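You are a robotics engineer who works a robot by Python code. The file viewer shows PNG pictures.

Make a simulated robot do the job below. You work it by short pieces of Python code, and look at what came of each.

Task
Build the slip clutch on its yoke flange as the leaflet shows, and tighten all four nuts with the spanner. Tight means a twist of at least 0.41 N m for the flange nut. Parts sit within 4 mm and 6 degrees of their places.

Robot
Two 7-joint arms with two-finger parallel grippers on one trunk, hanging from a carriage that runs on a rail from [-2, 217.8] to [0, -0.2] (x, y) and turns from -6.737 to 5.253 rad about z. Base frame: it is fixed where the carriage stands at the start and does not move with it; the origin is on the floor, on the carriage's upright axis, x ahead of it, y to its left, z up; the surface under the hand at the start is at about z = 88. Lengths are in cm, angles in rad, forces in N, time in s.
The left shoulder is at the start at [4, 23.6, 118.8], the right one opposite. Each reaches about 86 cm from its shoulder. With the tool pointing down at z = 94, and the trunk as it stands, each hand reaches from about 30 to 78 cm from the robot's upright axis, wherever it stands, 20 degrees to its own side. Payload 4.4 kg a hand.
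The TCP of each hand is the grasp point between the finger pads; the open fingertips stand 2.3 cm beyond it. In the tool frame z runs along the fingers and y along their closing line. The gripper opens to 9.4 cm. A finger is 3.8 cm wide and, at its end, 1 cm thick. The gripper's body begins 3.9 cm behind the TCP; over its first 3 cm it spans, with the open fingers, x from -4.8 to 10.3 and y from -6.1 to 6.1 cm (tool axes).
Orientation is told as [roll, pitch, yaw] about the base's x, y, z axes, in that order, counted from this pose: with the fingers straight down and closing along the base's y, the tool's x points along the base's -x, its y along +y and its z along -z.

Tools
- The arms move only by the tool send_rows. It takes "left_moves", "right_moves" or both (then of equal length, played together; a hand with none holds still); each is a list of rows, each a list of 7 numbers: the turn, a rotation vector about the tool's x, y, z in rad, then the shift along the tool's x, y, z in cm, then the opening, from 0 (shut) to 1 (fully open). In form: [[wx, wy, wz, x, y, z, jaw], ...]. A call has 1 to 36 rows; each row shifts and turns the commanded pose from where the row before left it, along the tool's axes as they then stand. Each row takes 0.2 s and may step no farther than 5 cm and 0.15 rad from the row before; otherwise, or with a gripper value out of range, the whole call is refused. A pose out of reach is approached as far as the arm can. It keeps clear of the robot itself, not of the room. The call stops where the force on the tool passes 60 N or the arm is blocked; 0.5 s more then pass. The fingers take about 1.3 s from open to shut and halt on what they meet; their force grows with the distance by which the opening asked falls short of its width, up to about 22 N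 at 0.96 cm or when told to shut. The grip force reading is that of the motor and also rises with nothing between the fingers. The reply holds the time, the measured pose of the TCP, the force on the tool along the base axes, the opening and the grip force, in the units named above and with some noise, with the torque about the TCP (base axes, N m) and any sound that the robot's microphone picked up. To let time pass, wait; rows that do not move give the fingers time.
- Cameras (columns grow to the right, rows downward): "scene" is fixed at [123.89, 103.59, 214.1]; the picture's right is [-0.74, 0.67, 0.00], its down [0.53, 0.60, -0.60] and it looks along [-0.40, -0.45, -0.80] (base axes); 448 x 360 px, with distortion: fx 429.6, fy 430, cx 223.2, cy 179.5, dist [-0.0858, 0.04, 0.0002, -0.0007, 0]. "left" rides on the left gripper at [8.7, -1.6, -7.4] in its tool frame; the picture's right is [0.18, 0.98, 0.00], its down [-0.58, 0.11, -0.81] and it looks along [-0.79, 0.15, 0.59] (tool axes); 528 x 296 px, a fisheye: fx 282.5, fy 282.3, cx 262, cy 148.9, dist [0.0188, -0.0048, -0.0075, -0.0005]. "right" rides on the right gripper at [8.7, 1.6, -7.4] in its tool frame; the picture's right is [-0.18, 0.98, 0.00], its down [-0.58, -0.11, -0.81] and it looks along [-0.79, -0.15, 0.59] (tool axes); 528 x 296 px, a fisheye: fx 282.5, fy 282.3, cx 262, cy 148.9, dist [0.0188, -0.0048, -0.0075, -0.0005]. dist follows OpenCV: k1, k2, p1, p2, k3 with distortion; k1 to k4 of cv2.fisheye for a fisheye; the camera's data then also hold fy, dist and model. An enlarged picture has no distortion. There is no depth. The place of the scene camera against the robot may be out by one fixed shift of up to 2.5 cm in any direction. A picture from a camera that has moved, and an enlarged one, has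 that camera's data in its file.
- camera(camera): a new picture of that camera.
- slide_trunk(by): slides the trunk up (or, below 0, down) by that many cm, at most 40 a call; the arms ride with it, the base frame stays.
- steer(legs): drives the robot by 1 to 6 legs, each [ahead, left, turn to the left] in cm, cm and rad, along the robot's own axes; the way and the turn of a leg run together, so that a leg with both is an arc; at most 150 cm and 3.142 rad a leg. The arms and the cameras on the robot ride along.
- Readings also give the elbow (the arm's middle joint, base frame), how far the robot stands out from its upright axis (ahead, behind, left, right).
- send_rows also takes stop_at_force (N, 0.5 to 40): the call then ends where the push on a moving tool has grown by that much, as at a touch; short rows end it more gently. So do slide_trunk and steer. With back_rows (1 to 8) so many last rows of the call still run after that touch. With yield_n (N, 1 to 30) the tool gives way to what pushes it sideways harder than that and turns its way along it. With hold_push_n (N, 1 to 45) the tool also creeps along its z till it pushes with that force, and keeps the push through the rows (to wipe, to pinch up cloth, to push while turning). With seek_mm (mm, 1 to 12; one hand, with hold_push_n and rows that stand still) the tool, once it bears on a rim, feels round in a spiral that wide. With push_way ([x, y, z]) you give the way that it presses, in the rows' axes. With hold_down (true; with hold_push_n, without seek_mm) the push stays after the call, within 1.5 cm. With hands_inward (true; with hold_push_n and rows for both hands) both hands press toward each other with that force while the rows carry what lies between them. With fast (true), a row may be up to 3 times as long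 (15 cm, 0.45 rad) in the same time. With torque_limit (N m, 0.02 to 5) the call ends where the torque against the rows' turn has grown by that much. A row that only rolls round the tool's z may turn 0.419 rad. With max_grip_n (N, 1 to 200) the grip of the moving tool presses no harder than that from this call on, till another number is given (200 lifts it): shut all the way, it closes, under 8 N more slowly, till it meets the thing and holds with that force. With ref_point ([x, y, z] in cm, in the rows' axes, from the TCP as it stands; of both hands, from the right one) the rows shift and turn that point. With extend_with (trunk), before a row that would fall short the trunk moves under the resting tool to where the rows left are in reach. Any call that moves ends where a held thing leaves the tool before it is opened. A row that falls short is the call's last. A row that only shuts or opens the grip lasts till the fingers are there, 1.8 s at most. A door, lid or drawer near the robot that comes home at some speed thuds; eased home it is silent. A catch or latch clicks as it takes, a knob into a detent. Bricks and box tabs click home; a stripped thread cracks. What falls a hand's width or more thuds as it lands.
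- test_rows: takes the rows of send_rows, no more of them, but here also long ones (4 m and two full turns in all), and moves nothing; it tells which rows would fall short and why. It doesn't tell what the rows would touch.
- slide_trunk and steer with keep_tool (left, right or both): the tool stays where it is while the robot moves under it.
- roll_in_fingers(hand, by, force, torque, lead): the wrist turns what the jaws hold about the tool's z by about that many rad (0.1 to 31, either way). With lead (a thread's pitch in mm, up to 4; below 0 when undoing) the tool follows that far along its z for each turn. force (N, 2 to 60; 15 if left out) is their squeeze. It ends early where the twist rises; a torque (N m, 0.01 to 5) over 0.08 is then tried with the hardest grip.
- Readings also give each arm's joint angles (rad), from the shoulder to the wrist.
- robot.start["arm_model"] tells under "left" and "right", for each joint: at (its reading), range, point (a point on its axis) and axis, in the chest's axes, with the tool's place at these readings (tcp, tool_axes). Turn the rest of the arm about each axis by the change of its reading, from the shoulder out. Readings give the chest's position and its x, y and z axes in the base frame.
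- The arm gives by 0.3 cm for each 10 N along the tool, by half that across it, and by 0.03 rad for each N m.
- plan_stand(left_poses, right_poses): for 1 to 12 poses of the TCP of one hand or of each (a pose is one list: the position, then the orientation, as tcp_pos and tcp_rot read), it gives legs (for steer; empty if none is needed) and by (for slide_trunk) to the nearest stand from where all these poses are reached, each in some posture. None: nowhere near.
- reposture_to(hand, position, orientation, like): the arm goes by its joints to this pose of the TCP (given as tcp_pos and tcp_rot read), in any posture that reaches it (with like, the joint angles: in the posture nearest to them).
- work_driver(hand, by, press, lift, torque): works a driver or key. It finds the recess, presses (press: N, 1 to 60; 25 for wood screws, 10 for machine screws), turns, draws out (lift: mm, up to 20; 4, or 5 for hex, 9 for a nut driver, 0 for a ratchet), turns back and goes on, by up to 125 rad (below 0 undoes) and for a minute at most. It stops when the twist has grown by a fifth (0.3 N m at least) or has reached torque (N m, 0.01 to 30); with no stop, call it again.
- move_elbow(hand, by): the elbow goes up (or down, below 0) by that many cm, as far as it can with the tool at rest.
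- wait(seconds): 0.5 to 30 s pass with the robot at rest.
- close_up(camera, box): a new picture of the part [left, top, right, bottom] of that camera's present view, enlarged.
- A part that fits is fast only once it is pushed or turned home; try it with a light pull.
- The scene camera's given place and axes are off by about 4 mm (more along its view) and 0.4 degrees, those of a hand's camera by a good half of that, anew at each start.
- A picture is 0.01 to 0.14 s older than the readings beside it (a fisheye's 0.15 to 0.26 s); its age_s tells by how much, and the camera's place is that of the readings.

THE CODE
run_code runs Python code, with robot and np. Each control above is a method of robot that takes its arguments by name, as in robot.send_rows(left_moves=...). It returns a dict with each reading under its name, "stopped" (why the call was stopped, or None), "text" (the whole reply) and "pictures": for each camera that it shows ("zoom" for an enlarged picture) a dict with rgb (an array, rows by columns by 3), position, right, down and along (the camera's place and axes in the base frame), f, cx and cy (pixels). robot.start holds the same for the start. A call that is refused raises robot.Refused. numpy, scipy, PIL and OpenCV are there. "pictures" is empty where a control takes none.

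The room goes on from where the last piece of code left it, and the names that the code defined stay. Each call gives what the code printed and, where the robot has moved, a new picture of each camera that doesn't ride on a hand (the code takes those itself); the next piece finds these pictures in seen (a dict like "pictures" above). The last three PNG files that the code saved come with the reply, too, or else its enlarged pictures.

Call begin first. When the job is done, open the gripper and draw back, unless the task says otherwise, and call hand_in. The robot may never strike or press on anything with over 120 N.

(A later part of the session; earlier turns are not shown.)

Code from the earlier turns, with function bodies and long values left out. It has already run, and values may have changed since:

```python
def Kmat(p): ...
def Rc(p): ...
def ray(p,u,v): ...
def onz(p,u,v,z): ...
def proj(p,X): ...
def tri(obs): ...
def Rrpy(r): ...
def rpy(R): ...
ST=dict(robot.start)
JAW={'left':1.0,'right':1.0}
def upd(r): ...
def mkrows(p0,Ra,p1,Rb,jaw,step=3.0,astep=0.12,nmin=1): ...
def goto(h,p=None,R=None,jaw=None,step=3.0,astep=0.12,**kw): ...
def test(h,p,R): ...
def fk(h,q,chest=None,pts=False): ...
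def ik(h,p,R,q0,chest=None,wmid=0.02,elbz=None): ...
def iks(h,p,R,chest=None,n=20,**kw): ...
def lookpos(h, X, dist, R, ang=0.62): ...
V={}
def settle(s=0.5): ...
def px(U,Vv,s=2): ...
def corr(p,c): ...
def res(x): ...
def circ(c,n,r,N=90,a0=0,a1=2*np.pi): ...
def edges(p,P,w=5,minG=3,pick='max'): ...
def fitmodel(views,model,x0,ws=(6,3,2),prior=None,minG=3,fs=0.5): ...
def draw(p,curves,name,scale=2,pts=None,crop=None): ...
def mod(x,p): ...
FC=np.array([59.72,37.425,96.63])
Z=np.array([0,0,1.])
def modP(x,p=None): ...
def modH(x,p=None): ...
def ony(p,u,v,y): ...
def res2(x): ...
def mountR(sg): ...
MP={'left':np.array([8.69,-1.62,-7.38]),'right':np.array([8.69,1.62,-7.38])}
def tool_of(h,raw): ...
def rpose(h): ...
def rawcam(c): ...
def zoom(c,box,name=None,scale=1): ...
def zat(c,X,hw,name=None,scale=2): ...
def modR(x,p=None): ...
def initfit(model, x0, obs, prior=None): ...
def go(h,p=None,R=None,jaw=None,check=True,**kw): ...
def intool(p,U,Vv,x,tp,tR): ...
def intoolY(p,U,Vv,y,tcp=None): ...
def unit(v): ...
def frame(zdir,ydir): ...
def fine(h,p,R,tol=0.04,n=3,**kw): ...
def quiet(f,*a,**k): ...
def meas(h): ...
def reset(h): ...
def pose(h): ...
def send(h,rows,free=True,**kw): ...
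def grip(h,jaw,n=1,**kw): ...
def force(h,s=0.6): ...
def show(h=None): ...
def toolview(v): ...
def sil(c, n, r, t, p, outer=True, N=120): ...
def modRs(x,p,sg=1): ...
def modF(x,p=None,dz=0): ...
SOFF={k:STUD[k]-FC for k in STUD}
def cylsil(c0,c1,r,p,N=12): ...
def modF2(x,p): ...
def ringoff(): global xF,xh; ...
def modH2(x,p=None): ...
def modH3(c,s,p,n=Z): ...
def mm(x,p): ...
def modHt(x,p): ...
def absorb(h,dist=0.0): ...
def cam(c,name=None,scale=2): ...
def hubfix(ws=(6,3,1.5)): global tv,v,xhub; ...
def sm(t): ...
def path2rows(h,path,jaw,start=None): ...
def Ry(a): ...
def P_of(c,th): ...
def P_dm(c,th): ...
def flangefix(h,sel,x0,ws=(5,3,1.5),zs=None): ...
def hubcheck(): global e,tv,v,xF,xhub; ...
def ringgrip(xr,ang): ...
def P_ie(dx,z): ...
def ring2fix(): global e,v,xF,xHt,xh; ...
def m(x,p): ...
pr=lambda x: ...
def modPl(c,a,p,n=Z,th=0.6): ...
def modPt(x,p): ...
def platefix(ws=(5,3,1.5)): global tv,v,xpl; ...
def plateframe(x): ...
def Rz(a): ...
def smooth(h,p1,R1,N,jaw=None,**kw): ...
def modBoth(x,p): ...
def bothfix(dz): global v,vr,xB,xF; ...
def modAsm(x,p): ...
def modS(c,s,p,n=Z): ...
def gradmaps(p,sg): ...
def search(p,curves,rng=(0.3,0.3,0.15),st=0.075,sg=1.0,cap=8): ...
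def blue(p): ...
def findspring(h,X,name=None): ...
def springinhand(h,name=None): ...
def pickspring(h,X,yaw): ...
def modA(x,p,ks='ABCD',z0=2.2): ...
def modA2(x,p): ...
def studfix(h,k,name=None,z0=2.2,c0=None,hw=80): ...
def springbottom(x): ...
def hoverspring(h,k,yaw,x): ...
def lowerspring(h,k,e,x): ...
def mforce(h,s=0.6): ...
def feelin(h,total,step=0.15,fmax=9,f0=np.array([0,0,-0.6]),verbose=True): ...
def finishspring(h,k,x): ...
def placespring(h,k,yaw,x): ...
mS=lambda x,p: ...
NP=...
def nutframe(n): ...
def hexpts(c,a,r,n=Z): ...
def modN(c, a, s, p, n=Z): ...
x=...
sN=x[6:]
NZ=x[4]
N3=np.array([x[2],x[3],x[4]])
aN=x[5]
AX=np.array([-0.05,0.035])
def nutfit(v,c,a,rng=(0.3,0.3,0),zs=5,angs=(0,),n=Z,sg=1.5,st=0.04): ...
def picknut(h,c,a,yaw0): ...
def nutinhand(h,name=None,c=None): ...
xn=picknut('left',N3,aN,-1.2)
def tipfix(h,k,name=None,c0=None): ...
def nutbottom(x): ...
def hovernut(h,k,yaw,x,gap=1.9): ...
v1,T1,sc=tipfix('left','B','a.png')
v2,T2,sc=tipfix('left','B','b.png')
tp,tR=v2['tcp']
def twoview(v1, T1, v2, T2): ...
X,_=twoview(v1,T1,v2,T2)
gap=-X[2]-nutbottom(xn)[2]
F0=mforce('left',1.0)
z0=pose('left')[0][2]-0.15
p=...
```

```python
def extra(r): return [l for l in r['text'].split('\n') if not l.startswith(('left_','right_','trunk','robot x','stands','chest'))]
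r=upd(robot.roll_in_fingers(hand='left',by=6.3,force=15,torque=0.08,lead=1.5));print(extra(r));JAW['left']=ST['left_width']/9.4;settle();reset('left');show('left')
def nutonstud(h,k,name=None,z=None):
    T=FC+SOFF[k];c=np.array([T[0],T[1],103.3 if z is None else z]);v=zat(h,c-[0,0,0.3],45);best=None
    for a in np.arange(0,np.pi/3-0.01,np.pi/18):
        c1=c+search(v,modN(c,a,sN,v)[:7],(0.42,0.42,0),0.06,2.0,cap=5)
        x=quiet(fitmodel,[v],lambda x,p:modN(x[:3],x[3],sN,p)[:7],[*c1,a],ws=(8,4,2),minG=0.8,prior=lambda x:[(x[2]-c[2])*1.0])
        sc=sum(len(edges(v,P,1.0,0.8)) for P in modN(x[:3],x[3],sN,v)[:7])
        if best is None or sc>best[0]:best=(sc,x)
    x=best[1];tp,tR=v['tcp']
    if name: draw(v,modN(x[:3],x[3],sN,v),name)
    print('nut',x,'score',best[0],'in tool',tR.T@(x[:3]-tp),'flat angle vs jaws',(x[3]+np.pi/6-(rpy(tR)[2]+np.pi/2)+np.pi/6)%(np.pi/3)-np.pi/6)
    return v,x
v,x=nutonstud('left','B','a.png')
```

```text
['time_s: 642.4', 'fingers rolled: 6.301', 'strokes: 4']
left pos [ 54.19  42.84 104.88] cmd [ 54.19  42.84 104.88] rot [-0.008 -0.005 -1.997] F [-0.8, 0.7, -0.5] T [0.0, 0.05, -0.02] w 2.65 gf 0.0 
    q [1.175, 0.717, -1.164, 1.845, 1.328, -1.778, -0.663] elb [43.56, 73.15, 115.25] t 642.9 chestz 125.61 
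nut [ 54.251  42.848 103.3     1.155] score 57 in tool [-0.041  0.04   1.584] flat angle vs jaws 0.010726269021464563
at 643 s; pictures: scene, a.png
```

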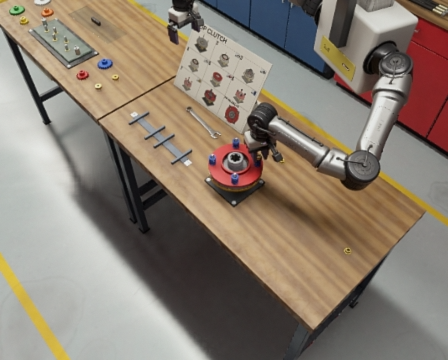

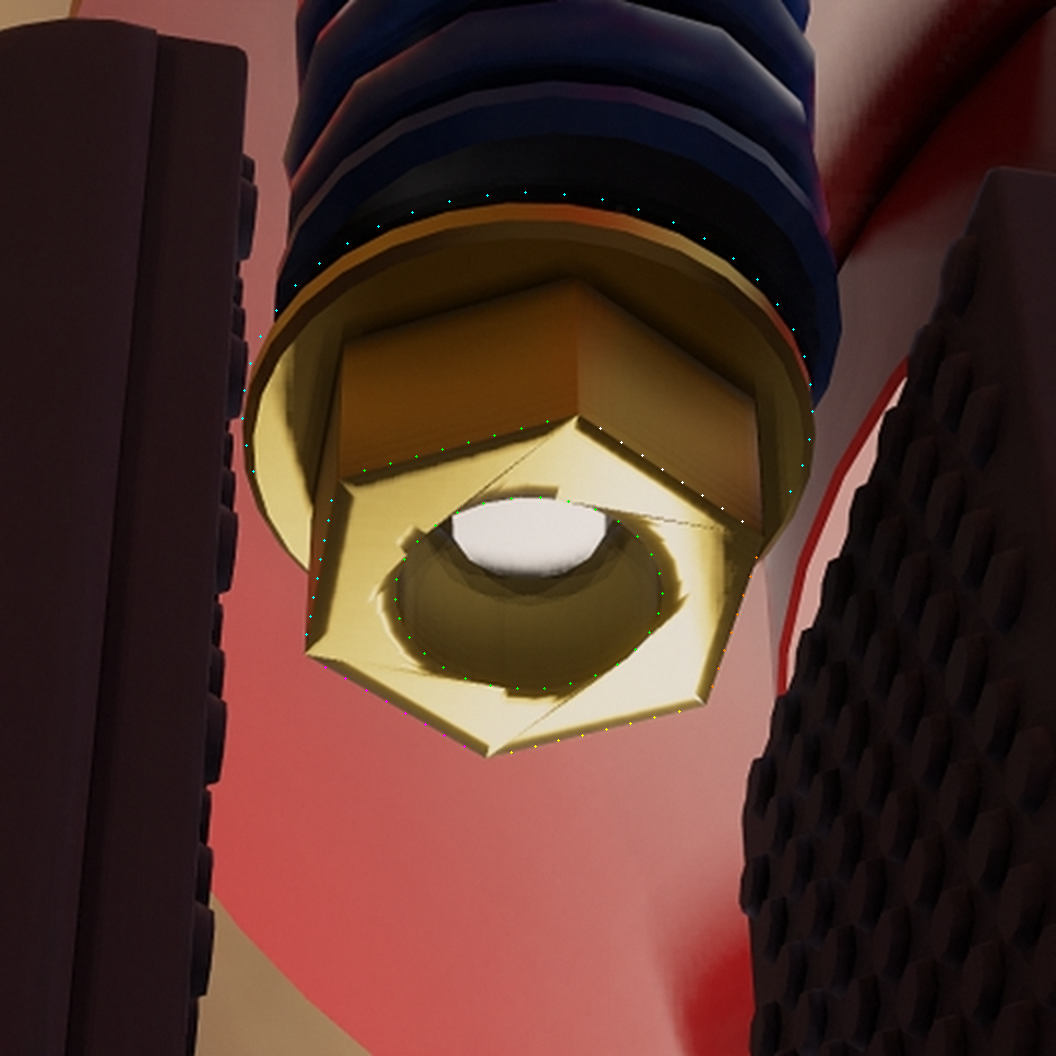

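```python
def roll(h,by,torque=0.08,force=15):
    r=upd(robot.roll_in_fingers(hand=h,by=by,force=force,torque=torque,lead=1.5));print(extra(r));JAW[h]=ST[h+'_width']/9.4;settle();reset(h);show(h);return r
r=roll('left',18.85);v,x=nutonstud('left','B','a.png',z=102.85)
```

```text
['time_s: 709.3', 'fingers rolled: 18.85', 'strokes: 8']
left pos [ 54.18  42.79 104.42] cmd [ 54.18  42.79 104.42] rot [-0.017 -0.01  -2.006] F [0.6, 0.1, -0.6] T [0.01, 0.03, 0.0] w 2.65 gf 0.0 
    q [1.044, 0.665, -0.99, 1.836, 1.241, -1.892, -0.716] elb [42.75, 72.08, 111.85] t 709.8 chestz 125.61 
nut [ 54.14   42.662 102.678   0.091] score 28 in tool [-0.163  0.005  1.656] flat angle vs jaws 0.0031354932136898883
at 710 s; pictures: scene, a.png
```

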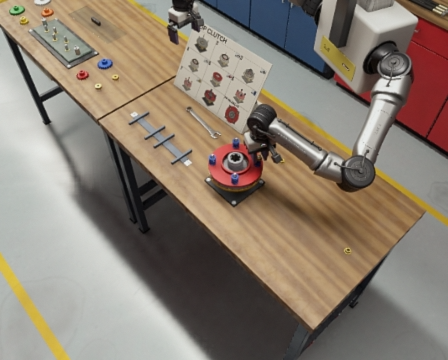

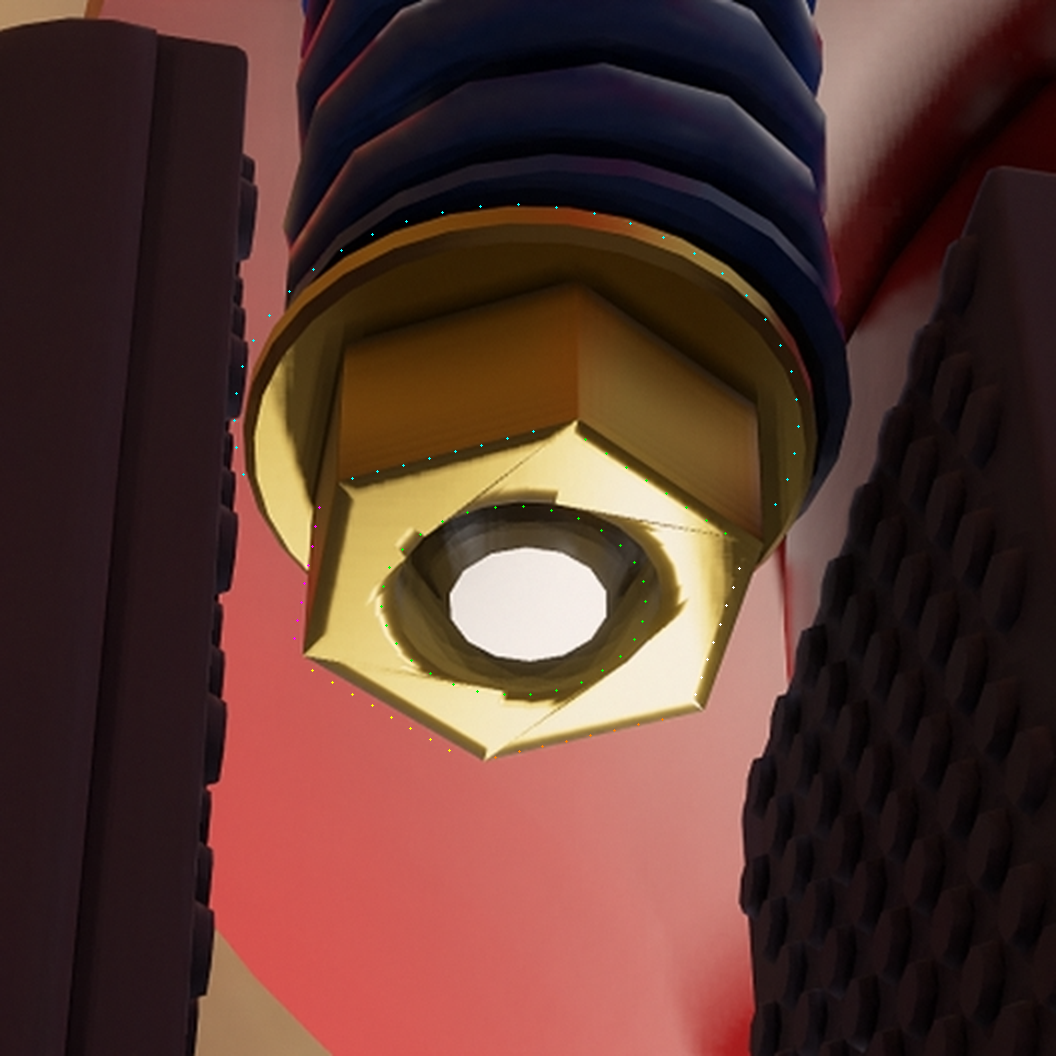

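```python
def relevel(h,elb=8):
    if elb: upd(robot.move_elbow(hand=h,by=elb))
    reset(h);p,R=pose(h);c=p+R@np.array([0,0,2.0]);Rn=Rrpy([0,0,rpy(R)[2]]);goto(h,c-Rn@np.array([0,0,2.0]),Rn,free=False);settle();show(h)
relevel('left')
r=roll('left',18.85);v,x=nutonstud('left','B','a.png',z=102.65)
```

```text
left pos [ 54.12  42.79 104.39] cmd [ 54.12  42.73 104.37] rot [ 0.    -0.006 -2.013] F [0.1, -1.1, 0.2] T [0.0, 0.0, -0.02] w 2.65 gf 0.1 
    q [1.326, 0.756, -1.395, 1.847, 1.407, -1.621, -0.649] elb [44.61, 74.04, 119.33] t 712.2 chestz 125.95 
['time_s: 735.8', 'fingers rolled: 3.735', 'strokes: 4', 'stopped: the twist at the wrist rose to the torque asked for']
left pos [ 54.19  42.9  104.28] cmd [ 54.19  42.9  104.28] rot [ 0.004 -0.005 -1.819] F [-1.1, 0.4, -0.9] T [-0.02, 0.0, 0.0] w 2.65 gf 0.0 
    q [1.196, 0.731, -1.218, 1.85, 1.326, -1.73, -0.478] elb [43.56, 73.59, 115.85] t 736.4 chestz 125.95 
nut [ 54.238  42.464 102.309   0.275] score 39 in tool [-0.404  0.164  1.951] flat angle vs jaws -8.273246173196025e-05
at 736 s; pictures: scene, a.png
```

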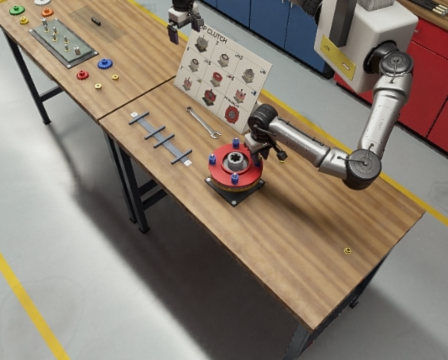

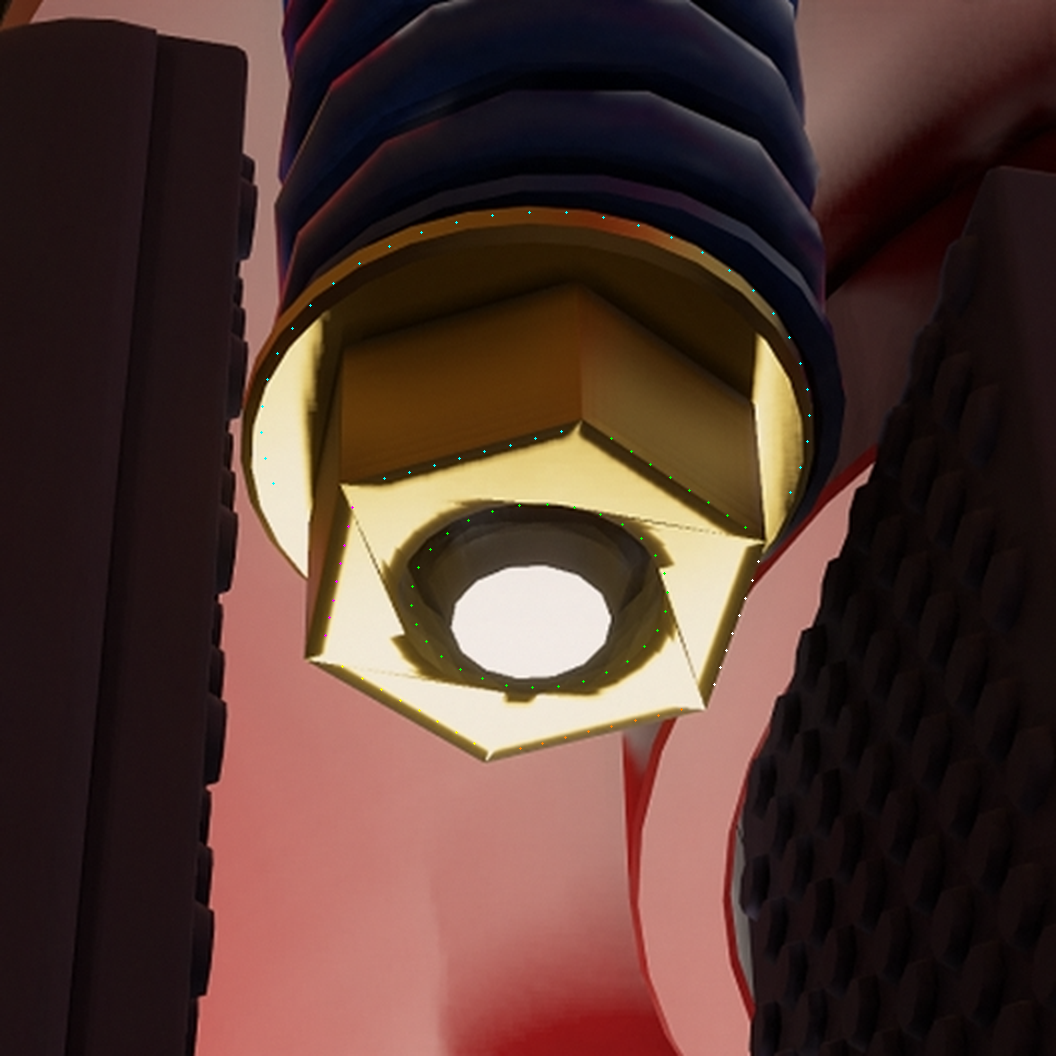

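```python
def leavenut(h):
    p,R=pose(h);goto(h,p+[0,0,2],step=0.7,free=False);goto(h,p+[0,0,6],step=2,jaw=0.34)
def findnut(h,X,yaw):
    R=Rrpy([0,0,yaw]);P=np.array([X[0],X[1],94.5])+R@np.array([1.0,0,0]);p,_=pose(h)
    go(h,[P[0],P[1],max(p[2],108)],R,step=4);settle();absorb(h,30);go(h,P,R,step=3);settle()
    c=np.array([X[0],X[1],NZ]);v=zat(h,c,45)
    c=c+search(v,modN(c,0,sN,v)[6:7]*2+modN(c,0,sN,v)[7:],(1.0,1.0,0),0.05,2.5,cap=4)
    x,sc=nutfit(v,c,0.0,rng=(0.16,0.16,0),angs=np.arange(0,1.0,np.pi/18),zs=10);print('nut',x,sc);draw(v,modN(x[:3],x[3],sN,v),'c.png');return x,sc
leavenut('left')
x,sc=findnut('left',NP['n2']+[0.2,0.1,0],-1.2);show('left')
```

```text
nut [40.009 42.207 88.944  0.626] 65
left pos [39.45 43.02 94.43] cmd [39.47 43.08 94.45] rot [ 0.002 -0.002 -1.2  ] F [0.4, -0.1, 0.7] T [-0.01, -0.02, 0.03] w 3.18 gf 0.0 
    q [1.068, 0.777, -1.484, 2.224, 1.124, -1.574, 0.522] elb [41.44, 75.57, 111.87] t 742.7 chestz 125.56
at 743 s; pictures: scene, c.png
```

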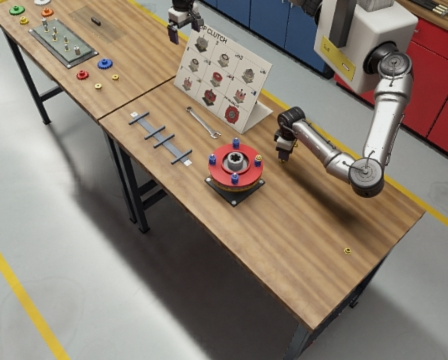

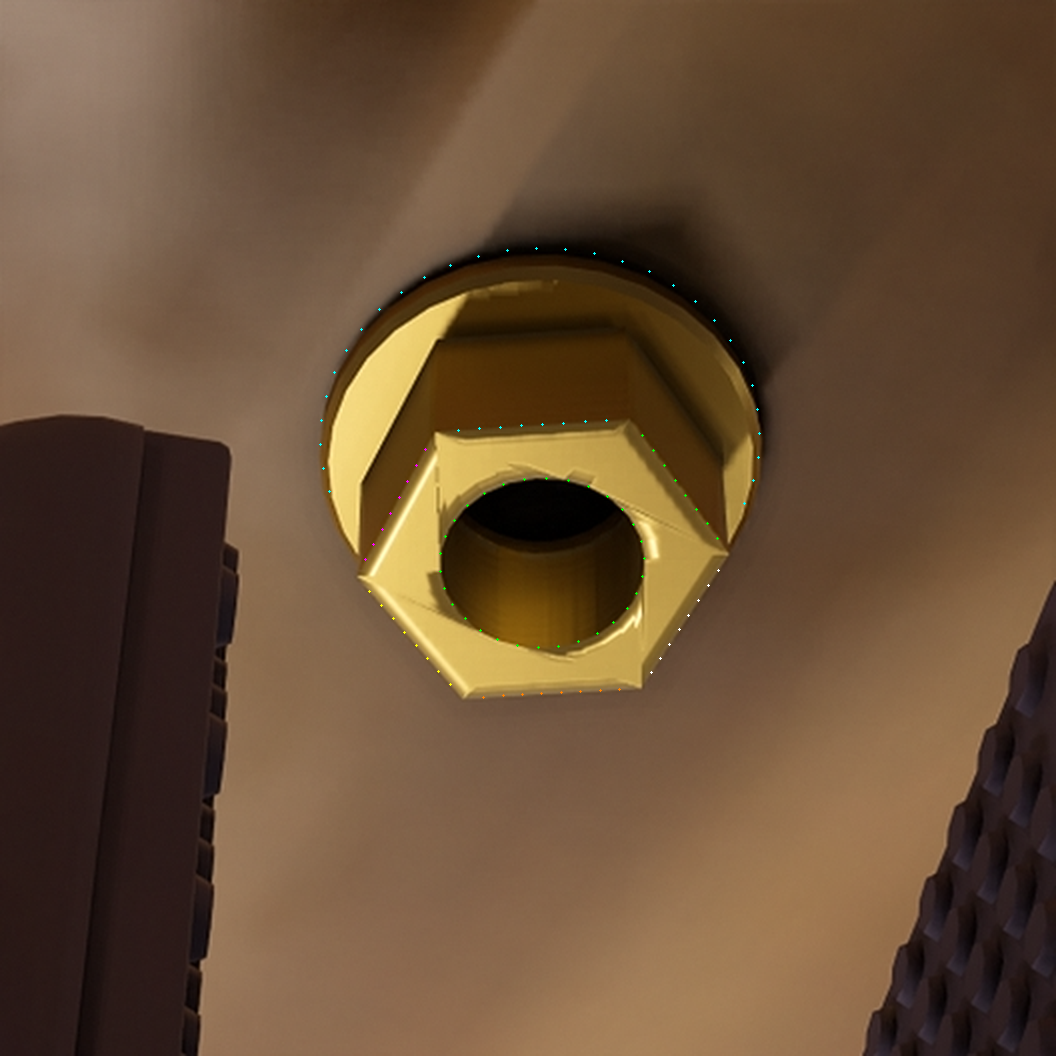

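```python
def seatnut(h,k,xn,yaw=-0.1):
    hovernut(h,k,yaw,xn,gap=2.0)
    if ST[h+'_elbow'][2]<121: upd(robot.move_elbow(hand=h,by=float(123-ST[h+'_elbow'][2])));settle();absorb(h,10)
    v1,T1,sc1=tipfix(h,k,'a.png');send(h,[[0,0,np.pi/8,0,0,0,0]]*4,free=False);settle()
    v2,T2,sc2=tipfix(h,k,'b.png');X,e=twoview(v1,T1,v2,T2);gap=-X[2]-nutbottom(xn)[2];print('tip',X,e,sc1,sc2,'gap',gap,T1,T2)
    if max(e)>0.12 or abs(gap-2.0)>0.45: print('odd fix');return False
    p,R=pose(h);o=R@np.array([xn[0]-AX[0],xn[1]-AX[1],0]);goto(h,p+[X[0]-o[0],X[1]-o[1],0.2-gap],step=0.6,free=False);F0=mforce(h,1.0);d=-0.2
    for i in range(9):
        p,R=pose(h);goto(h,p+[0,0,-0.12],free=False);d+=0.12;F=mforce(h)-F0;print(round(d,2),F,meas(h)[0])
        fl=np.hypot(F[0],F[1])
        if fl>2.0:
            s=F[:2]/fl*0.1;p,R=pose(h);goto(h,p+[s[0],s[1],0],free=False);F=mforce(h)-F0;print('   side',s,F)
        if F[2]>2.8:break
    zat(h,FC+SOFF[k],45,'c.png');return True
xn=picknut('left',x[:3]*[1,1,0]+[0,0,NZ],x[3],-1.2)
if xn is not None and ST['left_width']>1.5: print(seatnut('left','A',xn));show('left')
```

```text
yaw -1.468643261016572
nut in tool [-0.145 -0.256  3.753] 57 -0.0012437863881559208
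nut in tool [0.012 0.094 2.198] 69 -0.0021135679008311703
nut in tool [-0.188  0.084  1.578] 71 0.0026487113570417
nut in tool [-0.032  0.066  1.673] 70 -0.0018657656647919074
w 1.65 21.8 [0.18, -0.01, -0.11]
in hand [-0.23   0.095  1.897 -0.007] 27
tip [ 0.069 -0.138 -4.876] [0.013794868254328496, 0.013794868254329311] 21 20 gap 2.0192913251669005 [ 54.231  31.9   102.92 ] [ 54.321  31.657 102.92 ]
-0.08 [-0.22 -0.14  0.26] [ 54.23   31.891 105.873]
0.04 [0.02 0.24 0.33] [ 54.24   31.979 105.781]
0.16 [-0.17  0.32  0.74] [ 54.199  31.979 105.49 ]
0.28 [-0.33 -0.12  0.5 ] [ 54.157  31.956 105.405]
0.4 [-0.22  0.09 -0.33] [ 54.22   31.786 105.366]
0.52 [-0.21 -0.48 -0.15] [ 54.257  31.854 105.211]
0.64 [-1.84 -2.19 -0.31] [ 54.264  31.715 105.224]
   side [-0.064 -0.077] [0.95 1.4  0.23]
0.76 [0.86 2.22 2.88] [ 54.275  31.741 105.162]
   side [0.036 0.093] [0.17 1.02 1.42]
0.88 [ 1.1  -1.29  2.75] [ 54.271  31.751 105.164]
True
left pos [ 54.27  31.75 105.16] cmd [ 54.11  32.   104.91] rot [-0.    -0.001 -1.662] F [0.9, -2.0, 2.8] T [-0.01, -0.02, -0.01] w 1.65 gf 22.1 
    q [1.464, 0.48, -1.539, 1.648, 1.475, -1.562, -0.204] elb [47.24, 63.83, 122.09] t 774.8 chestz 125.5
at 775 s; pictures: scene, a.png, b.png, c.png
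```

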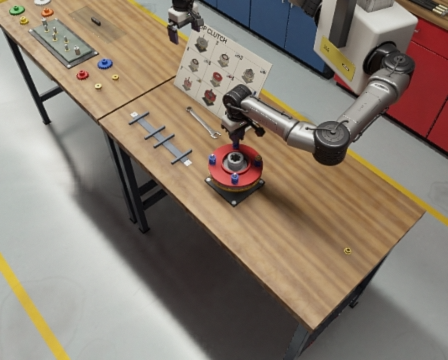

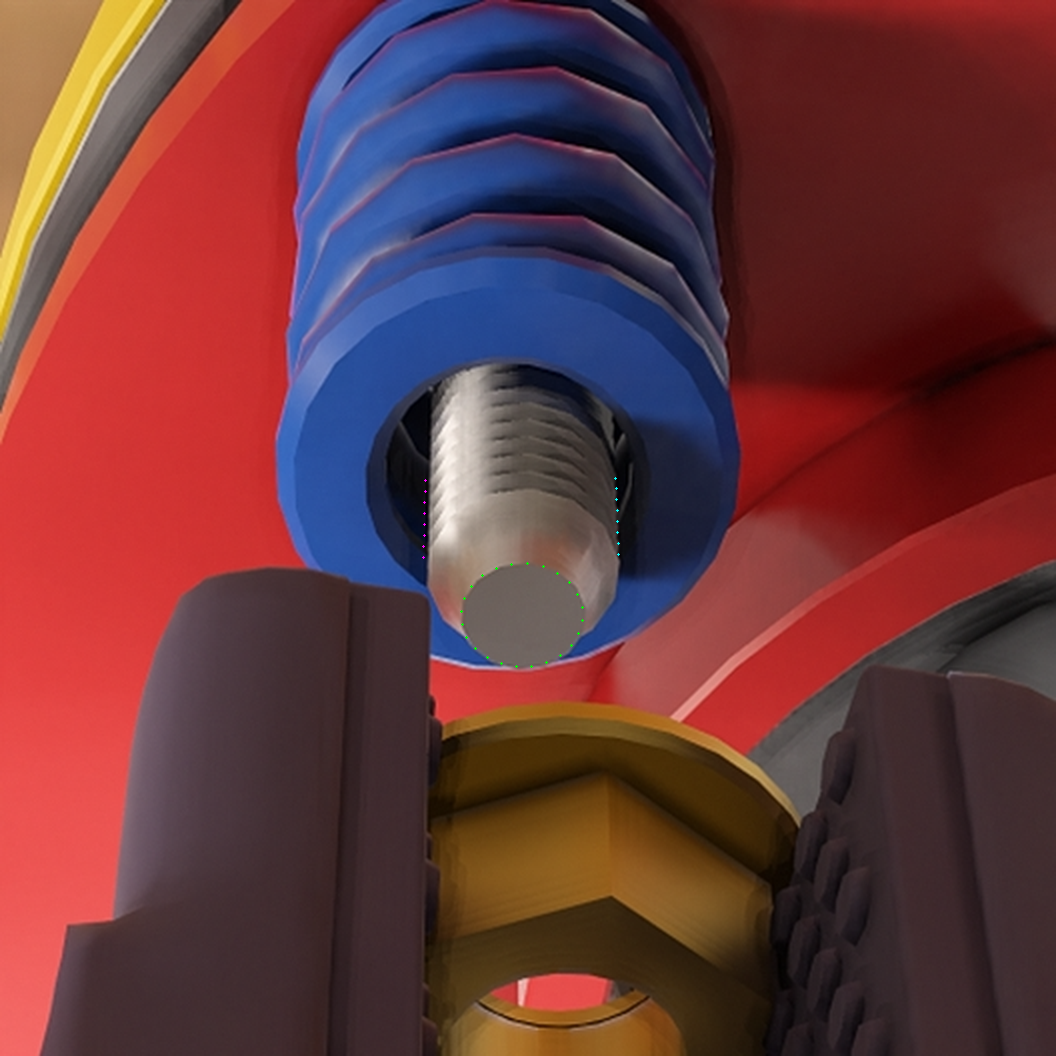

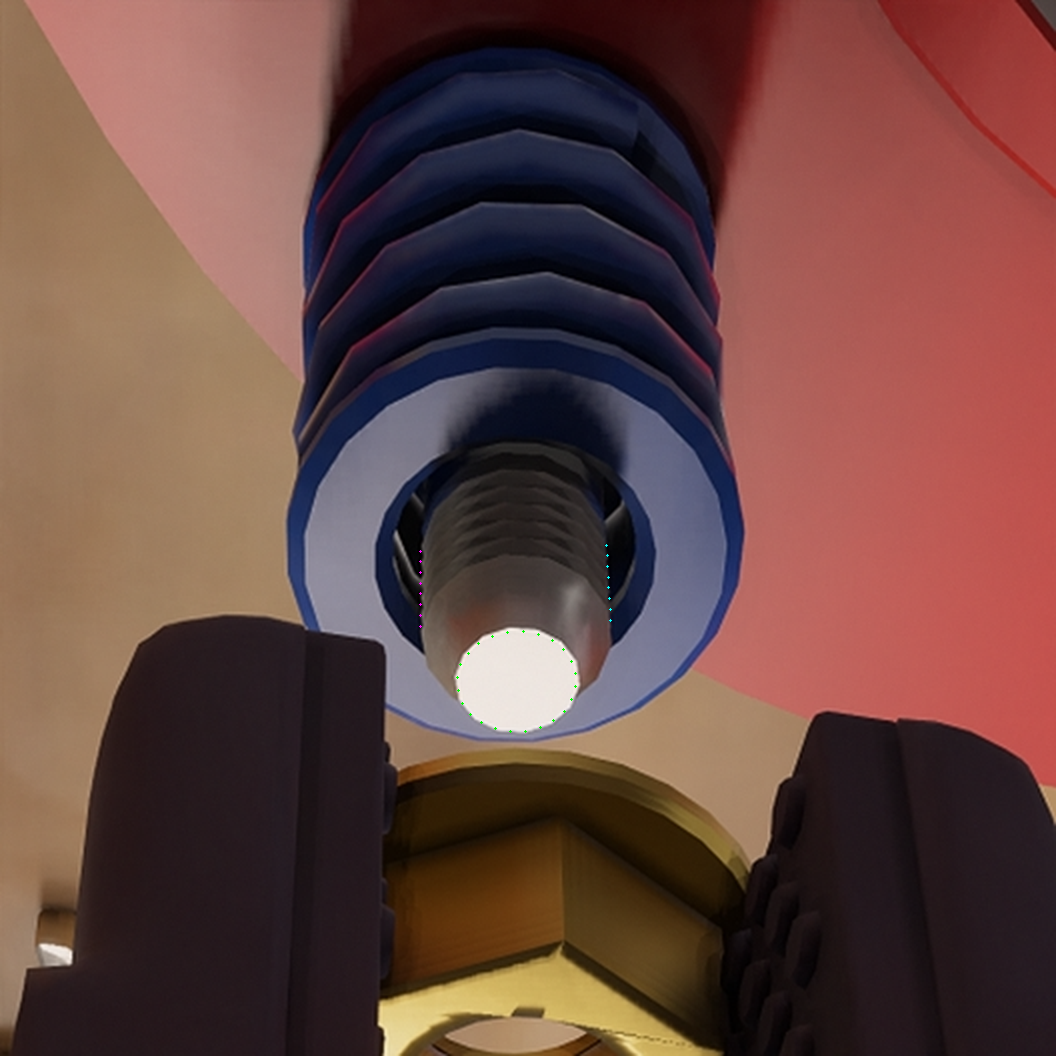

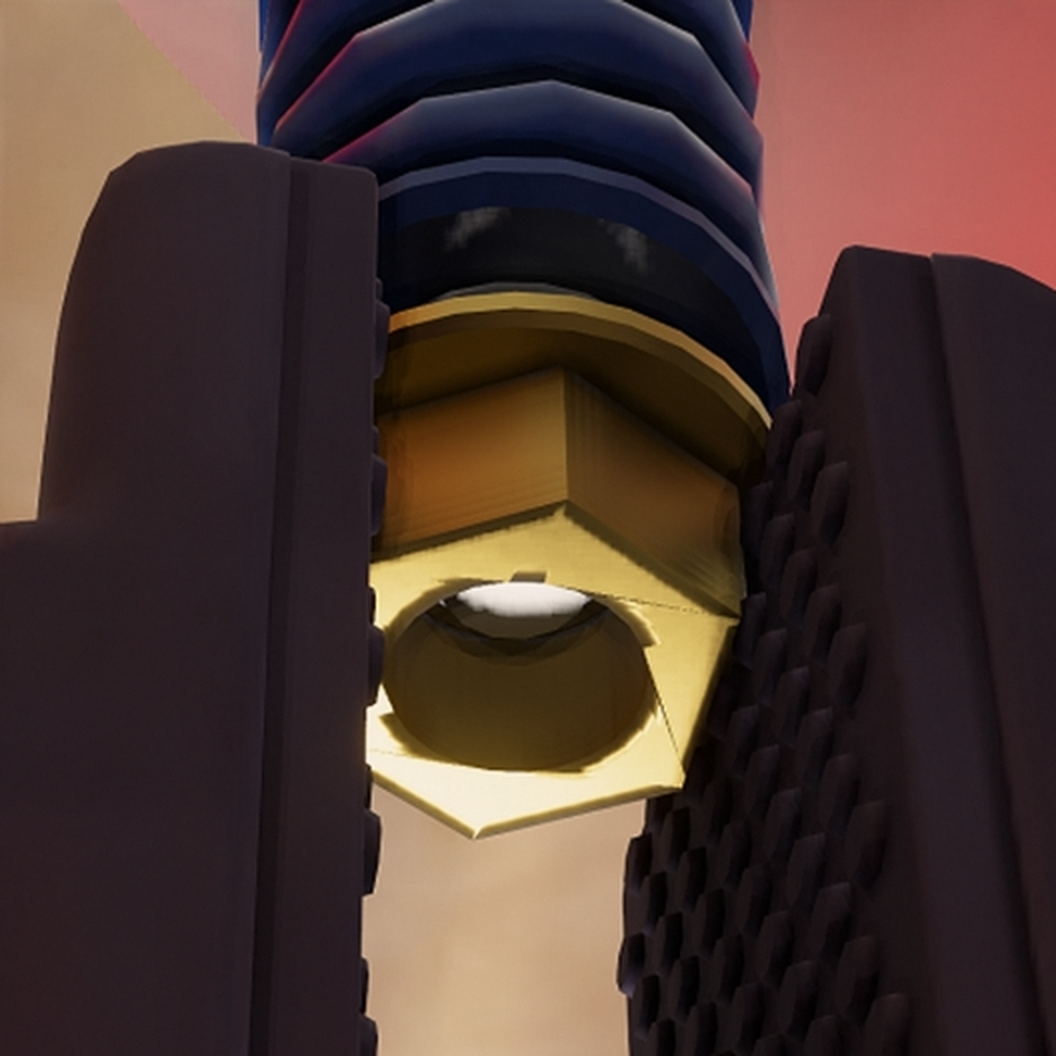

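```python
r=roll('left',6.283);zat('left',FC+SOFF['A'],45,'a.png');
```

```text
['time_s: 799.4', 'fingers rolled: 6.283', 'strokes: 4']
left pos [ 54.12  31.9  105.04] cmd [ 54.12  31.9  105.04] rot [-0.003  0.009 -1.662] F [0.3, -0.9, 0.1] T [-0.02, 0.0, 0.0] w 2.67 gf 0.0 
    q [1.246, 0.44, -1.23, 1.642, 1.285, -1.789, -0.248] elb [46.28, 62.84, 115.2] t 799.9 chestz 125.7
at 800 s; pictures: scene, a.png
```

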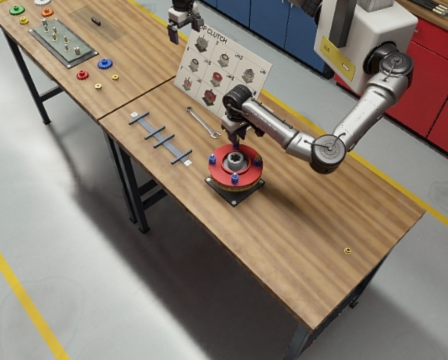

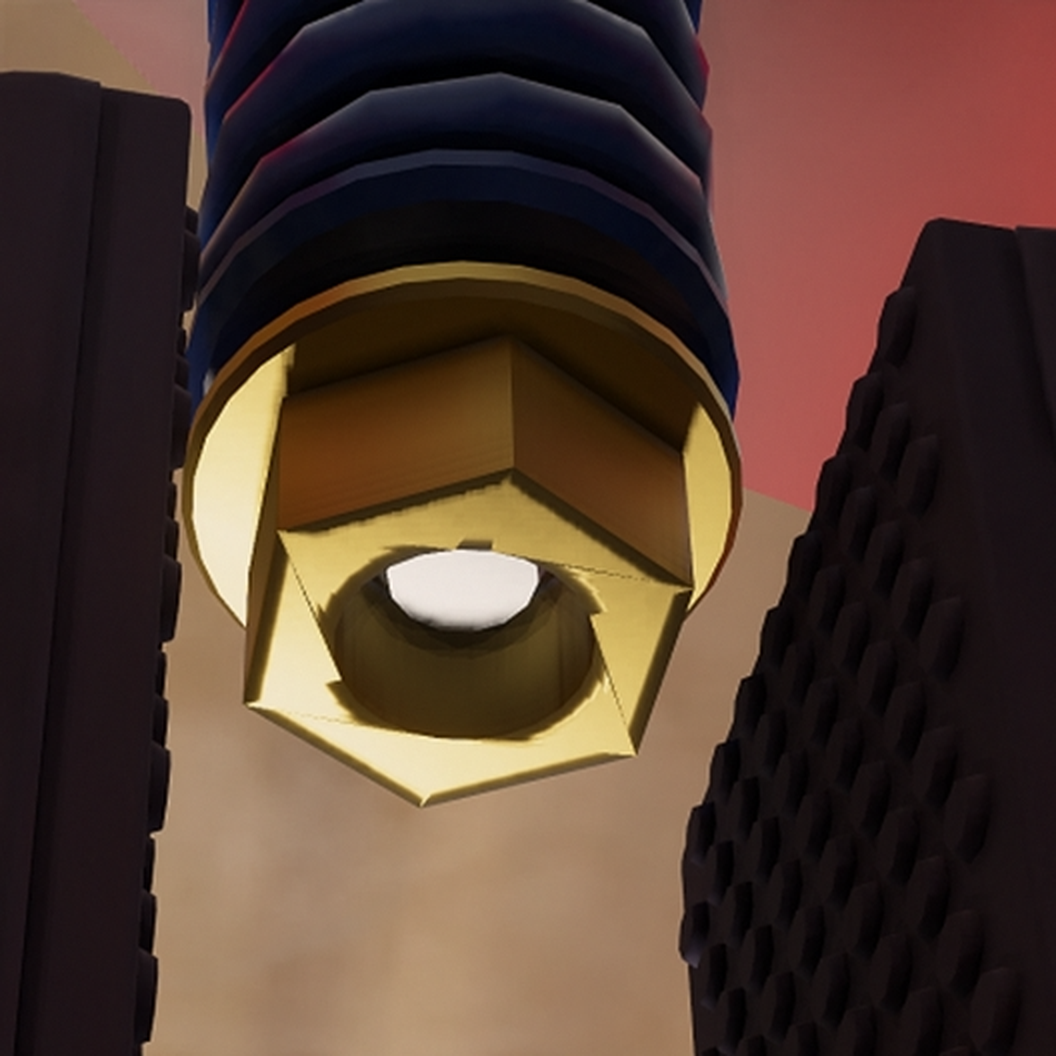

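```python
relevel('left');r=roll('left',15.7)
if not r['stopped']: relevel('left');r=roll('left',12.6)
zat('left',FC+SOFF['A'],45,'a.png')
if r['stopped']:
    leavenut('left');x,sc=findnut('left',NP['n1']+[0.35,0.05,0],-1.4);show('left')
```

```text
left pos [ 54.32  31.89 104.84] cmd [ 54.23  31.94 104.97] rot [-0.001 -0.004 -1.661] F [-0.5, -0.1, 0.1] T [-0.01, 0.02, 0.01] w 2.67 gf 0.0 
    q [1.48, 0.482, -1.567, 1.648, 1.489, -1.536, -0.202] elb [47.67, 63.9, 122.11] t 802.2 chestz 125.66 
['time_s: 858.0', 'fingers rolled: 15.708', 'strokes: 7']
left pos [ 54.21  31.71 104.41] cmd [ 54.21  31.71 104.41] rot [ 0.006 -0.015 -1.659] F [0.1, -0.3, 0.3] T [-0.01, 0.0, 0.0] w 2.67 gf 0.1 
    q [1.124, 0.403, -1.068, 1.653, 1.166, -1.876, -0.291] elb [45.06, 62.01, 111.35] t 858.5 chestz 125.66 
left pos [ 54.41  31.89 104.44] cmd [ 54.25  31.66 104.41] rot [ 0.005 -0.004 -1.659] F [0.4, -0.9, 0.9] T [-0.03, 0.0, -0.01] w 2.67 gf 0.1 
    q [1.391, 0.476, -1.454, 1.644, 1.412, -1.611, -0.213] elb [47.44, 63.81, 119.66] t 860.7 chestz 125.72 
['time_s: 894.4', 'fingers rolled: 6.946', 'strokes: 5', 'stopped: the twist at the wrist rose to the torque asked for']
left pos [ 54.23  31.77 104.4 ] cmd [ 54.23  31.77 104.4 ] rot [-0.    -0.004 -1.544] F [0.3, 0.3, -0.3] T [0.02, 0.01, 0.02] w 2.67 gf 0.0 
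    q [1.19, 0.428, -1.169, 1.644, 1.234, -1.813, -0.148] elb [45.63, 62.64, 113.48] t 894.9 chestz 125.71 
Traceback (most recent call last):
  File "code107", line 6, in <module>
    leavenut('left');x,sc=findnut('left',NP['n1']+[0.35,0.05,0],-1.4);show('left')
                          ~~~~~~~^^^^^^^^^^^^^^^^^^^^^^^^^^^^^^^^^^^^
  File "code104", line 6, in findnut
    go(h,[P[0],P[1],max(p[2],108)],R,step=4);settle();absorb(h,30);go(h,P,R,step=3);settle()
    ~~^^^^^^^^^^^^^^^^^^^^^^^^^^^^^^^^^^^^^^
  File "code28", line 10, in go
    if 'every row' not in t: raise RuntimeError(t)
                             ^^^^^^^^^^^^^^^^^^^^^
RuntimeError: left hand would fall short: row 6 (row 6: joint 4 at its end (1 is at the shoulder); short by 0.9 cm and 0.0 rad; the last pose is in reach with the trunk moved by -5.0 cm; with extend_with the robot looks for a place from which the rows are in reach)
at 897 s; pictures: scene, a.png
```

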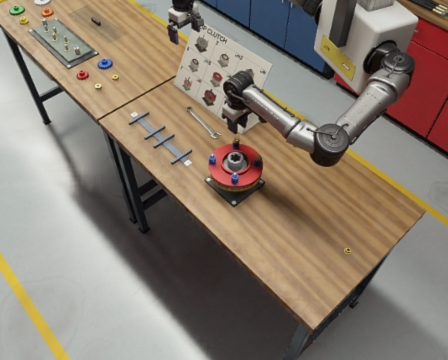

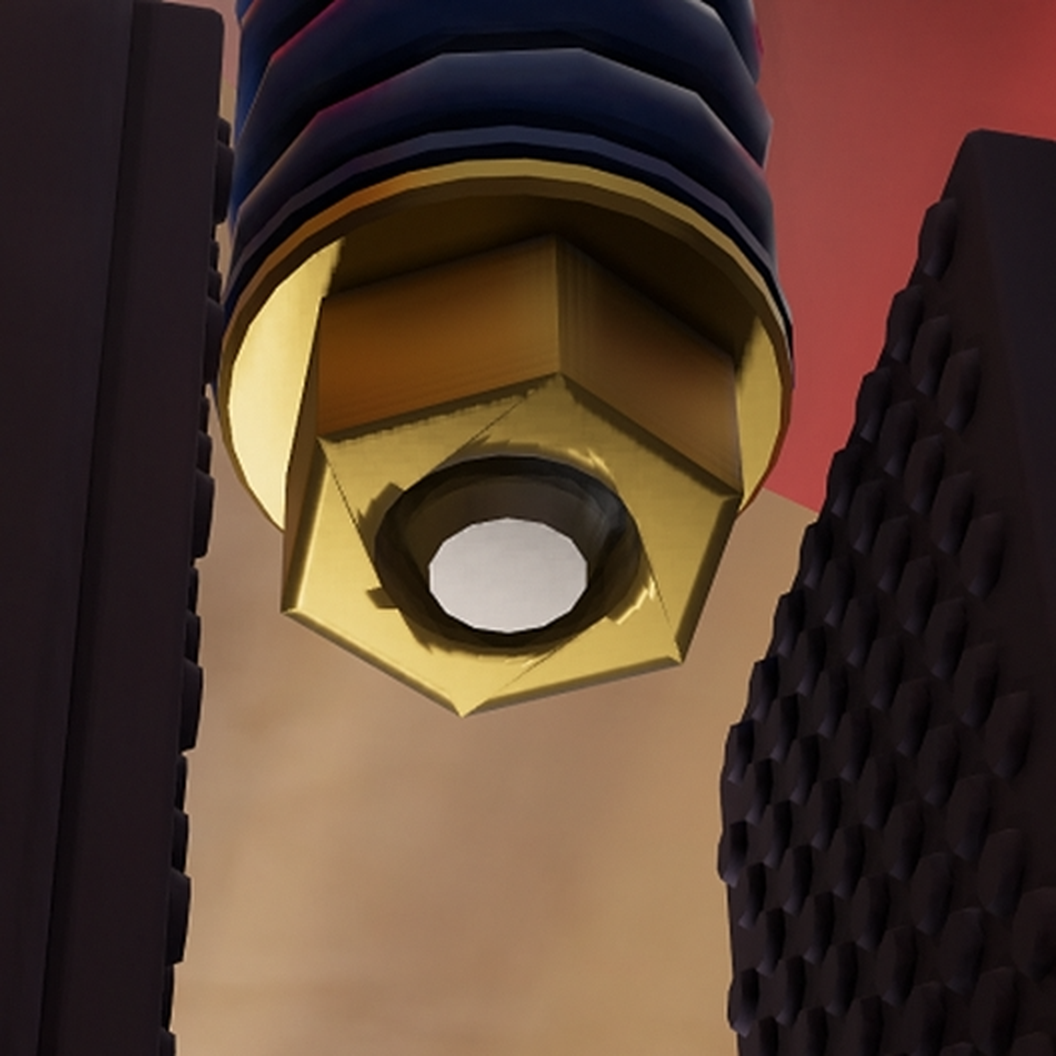

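```python
def findnut2(h,X,yaw):
    R=Rrpy([0,0,yaw]);P=np.array([X[0],X[1],94.5])+R@np.array([1.0,0,0]);go(h,P,R,step=2.5);settle()
    c=np.array([X[0],X[1],NZ]);v=zat(h,c,45)
    c=c+search(v,modN(c,0,sN,v)[6:7]*2+modN(c,0,sN,v)[7:],(1.0,1.0,0),0.05,2.5,cap=4)
    x,sc=nutfit(v,c,0.0,rng=(0.16,0.16,0),angs=np.arange(0,1.0,np.pi/18),zs=10);print('nut',x,sc);draw(v,modN(x[:3],x[3],sN,v),'c.png');return x,sc
go('left',[40,39,108],[0,0,-1.4]);go('left',[36,40,99]);x,sc=findnut2('left',NP['n1']+[0.35,0.05,0],-1.4);show('left')
```

```text
nut [30.164 40.098 89.115 -0.032] 65
left pos [30.5  41.31 94.52] cmd [30.37 41.27 94.48] rot [-0.003 -0.001 -1.4  ] F [0.1, -0.1, 0.5] T [0.01, 0.0, 0.0] w 3.15 gf 0.0 
    q [1.061, 0.665, -1.609, 2.407, 1.042, -1.628, 0.623] elb [42.59, 71.66, 110.47] t 901.6 chestz 125.65
at 902 s; pictures: scene, c.png
```

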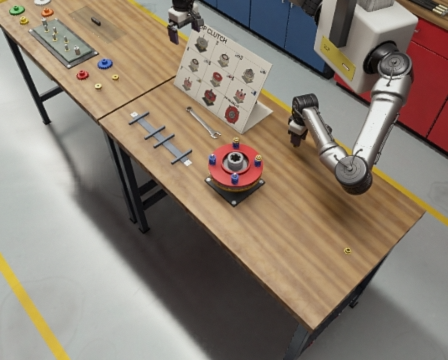

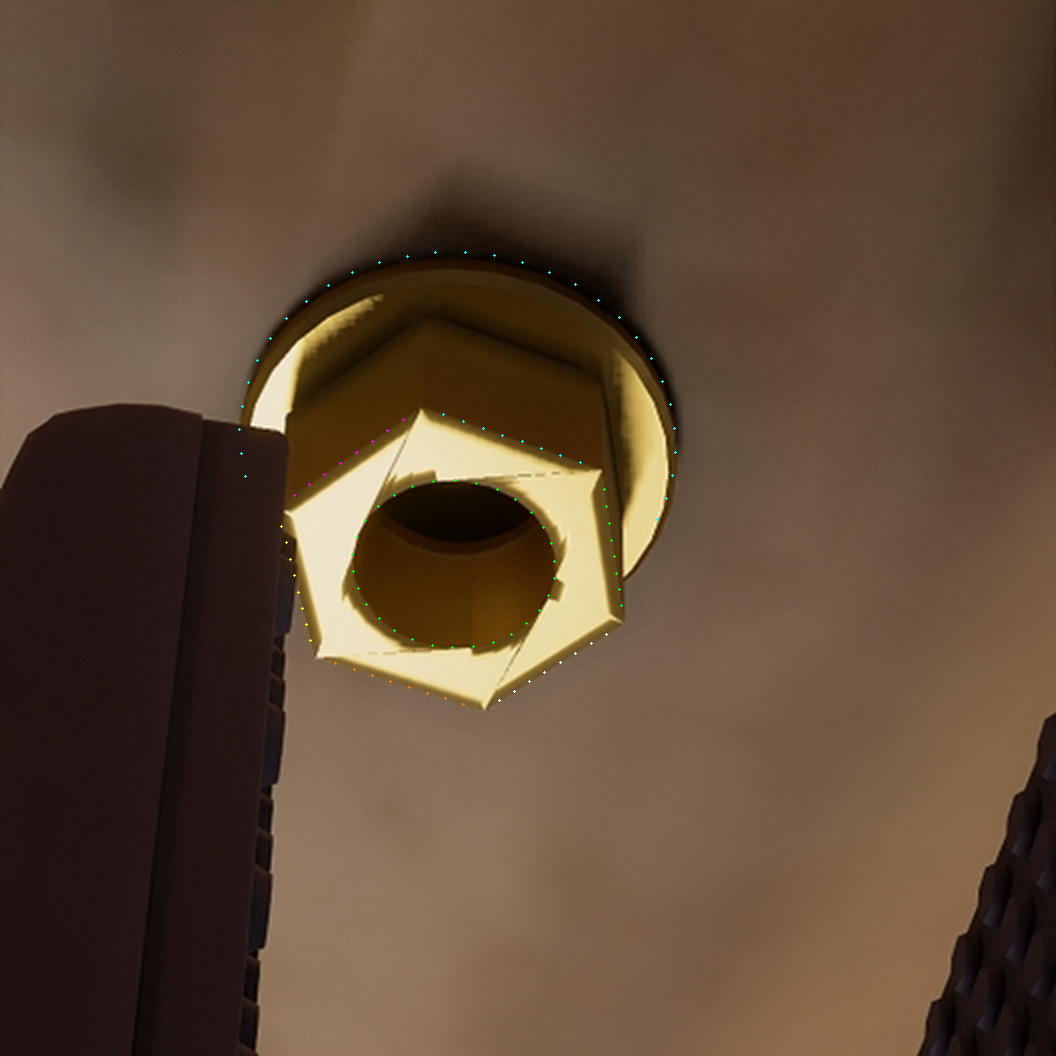

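```python
def sane(xn):
    if abs(xn[1]-AX[1])>0.04 or abs(xn[2]-1.62)>0.15:
        # slide the estimate along the camera ray to the jaws' mid plane / the depth it was gripped at
        c=MP['left'];t=(1.62-c[2])/(xn[2]-c[2]);q=c+t*(xn[:3]-c);print('in-hand depth reset',q);return np.array([q[0],AX[1],1.62,0])
    return xn
xn=picknut('left',x[:3]*[1,1,0]+[0,0,NZ],x[3],-1.2)
if xn is not None and ST['left_width']>1.5:
    xn=sane(xn);go('left',[38,40,99],step=2.5);print(seatnut('left','D',xn));show('left')
```

```text
yaw -1.0794349590569163
nut in tool [-0.07   0.033  3.666] 72 -0.0012149301374496102
nut in tool [-0.07  -0.     1.982] 67 -0.0015524035712711493
nut in tool [-0.101  0.041  1.704] 68 -0.0015367749807706915
w 1.64 21.8 [-0.13, 0.07, -0.15]
in hand [-0.017  0.055  1.701  0.001] 48
tip [ 0.03   0.052 -4.694] [0.01684996660151595, 0.01684996660151545] 20 18 gap 2.0326284410376965 [ 65.426  31.855 102.92 ] [ 65.309  31.819 102.92 ]
-0.08 [-0.19  0.04 -0.16] [ 65.086  31.909 105.576]
0.04 [-0.01  0.1  -0.42] [ 65.088  31.919 105.576]
0.16 [-0.09  0.08 -0.05] [ 65.009  31.821 105.444]
0.28 [ 0.18 -0.13  0.02] [ 65.074  31.85  105.389]
0.4 [ 1.25 -0.49  0.53] [ 65.323  31.978 105.263]
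0.52 [ 3.55 -2.44 -0.85] [ 65.23   31.896 105.148]
   side [ 0.082 -0.057] [ 3.52 -2.61 -0.69]
0.64 [ 1.94 -1.66  2.25] [ 65.228  31.891 105.148]
   side [ 0.076 -0.065] [-1.14 -0.31  3.1 ]
True
left pos [ 65.23  31.89 105.15] cmd [ 65.43  31.83 104.9 ] rot [ 0.    -0.004 -1.668] F [-0.5, -0.6, 3.2] T [0.0, -0.06, 0.02] w 1.63 gf 22.4 
    q [1.424, 0.36, -1.415, 1.175, 1.407, -1.609, -0.576] elb [47.47, 59.57, 120.2] t 928.7 chestz 125.25
at 929 s; pictures: scene, a.png, b.png, c.png
```

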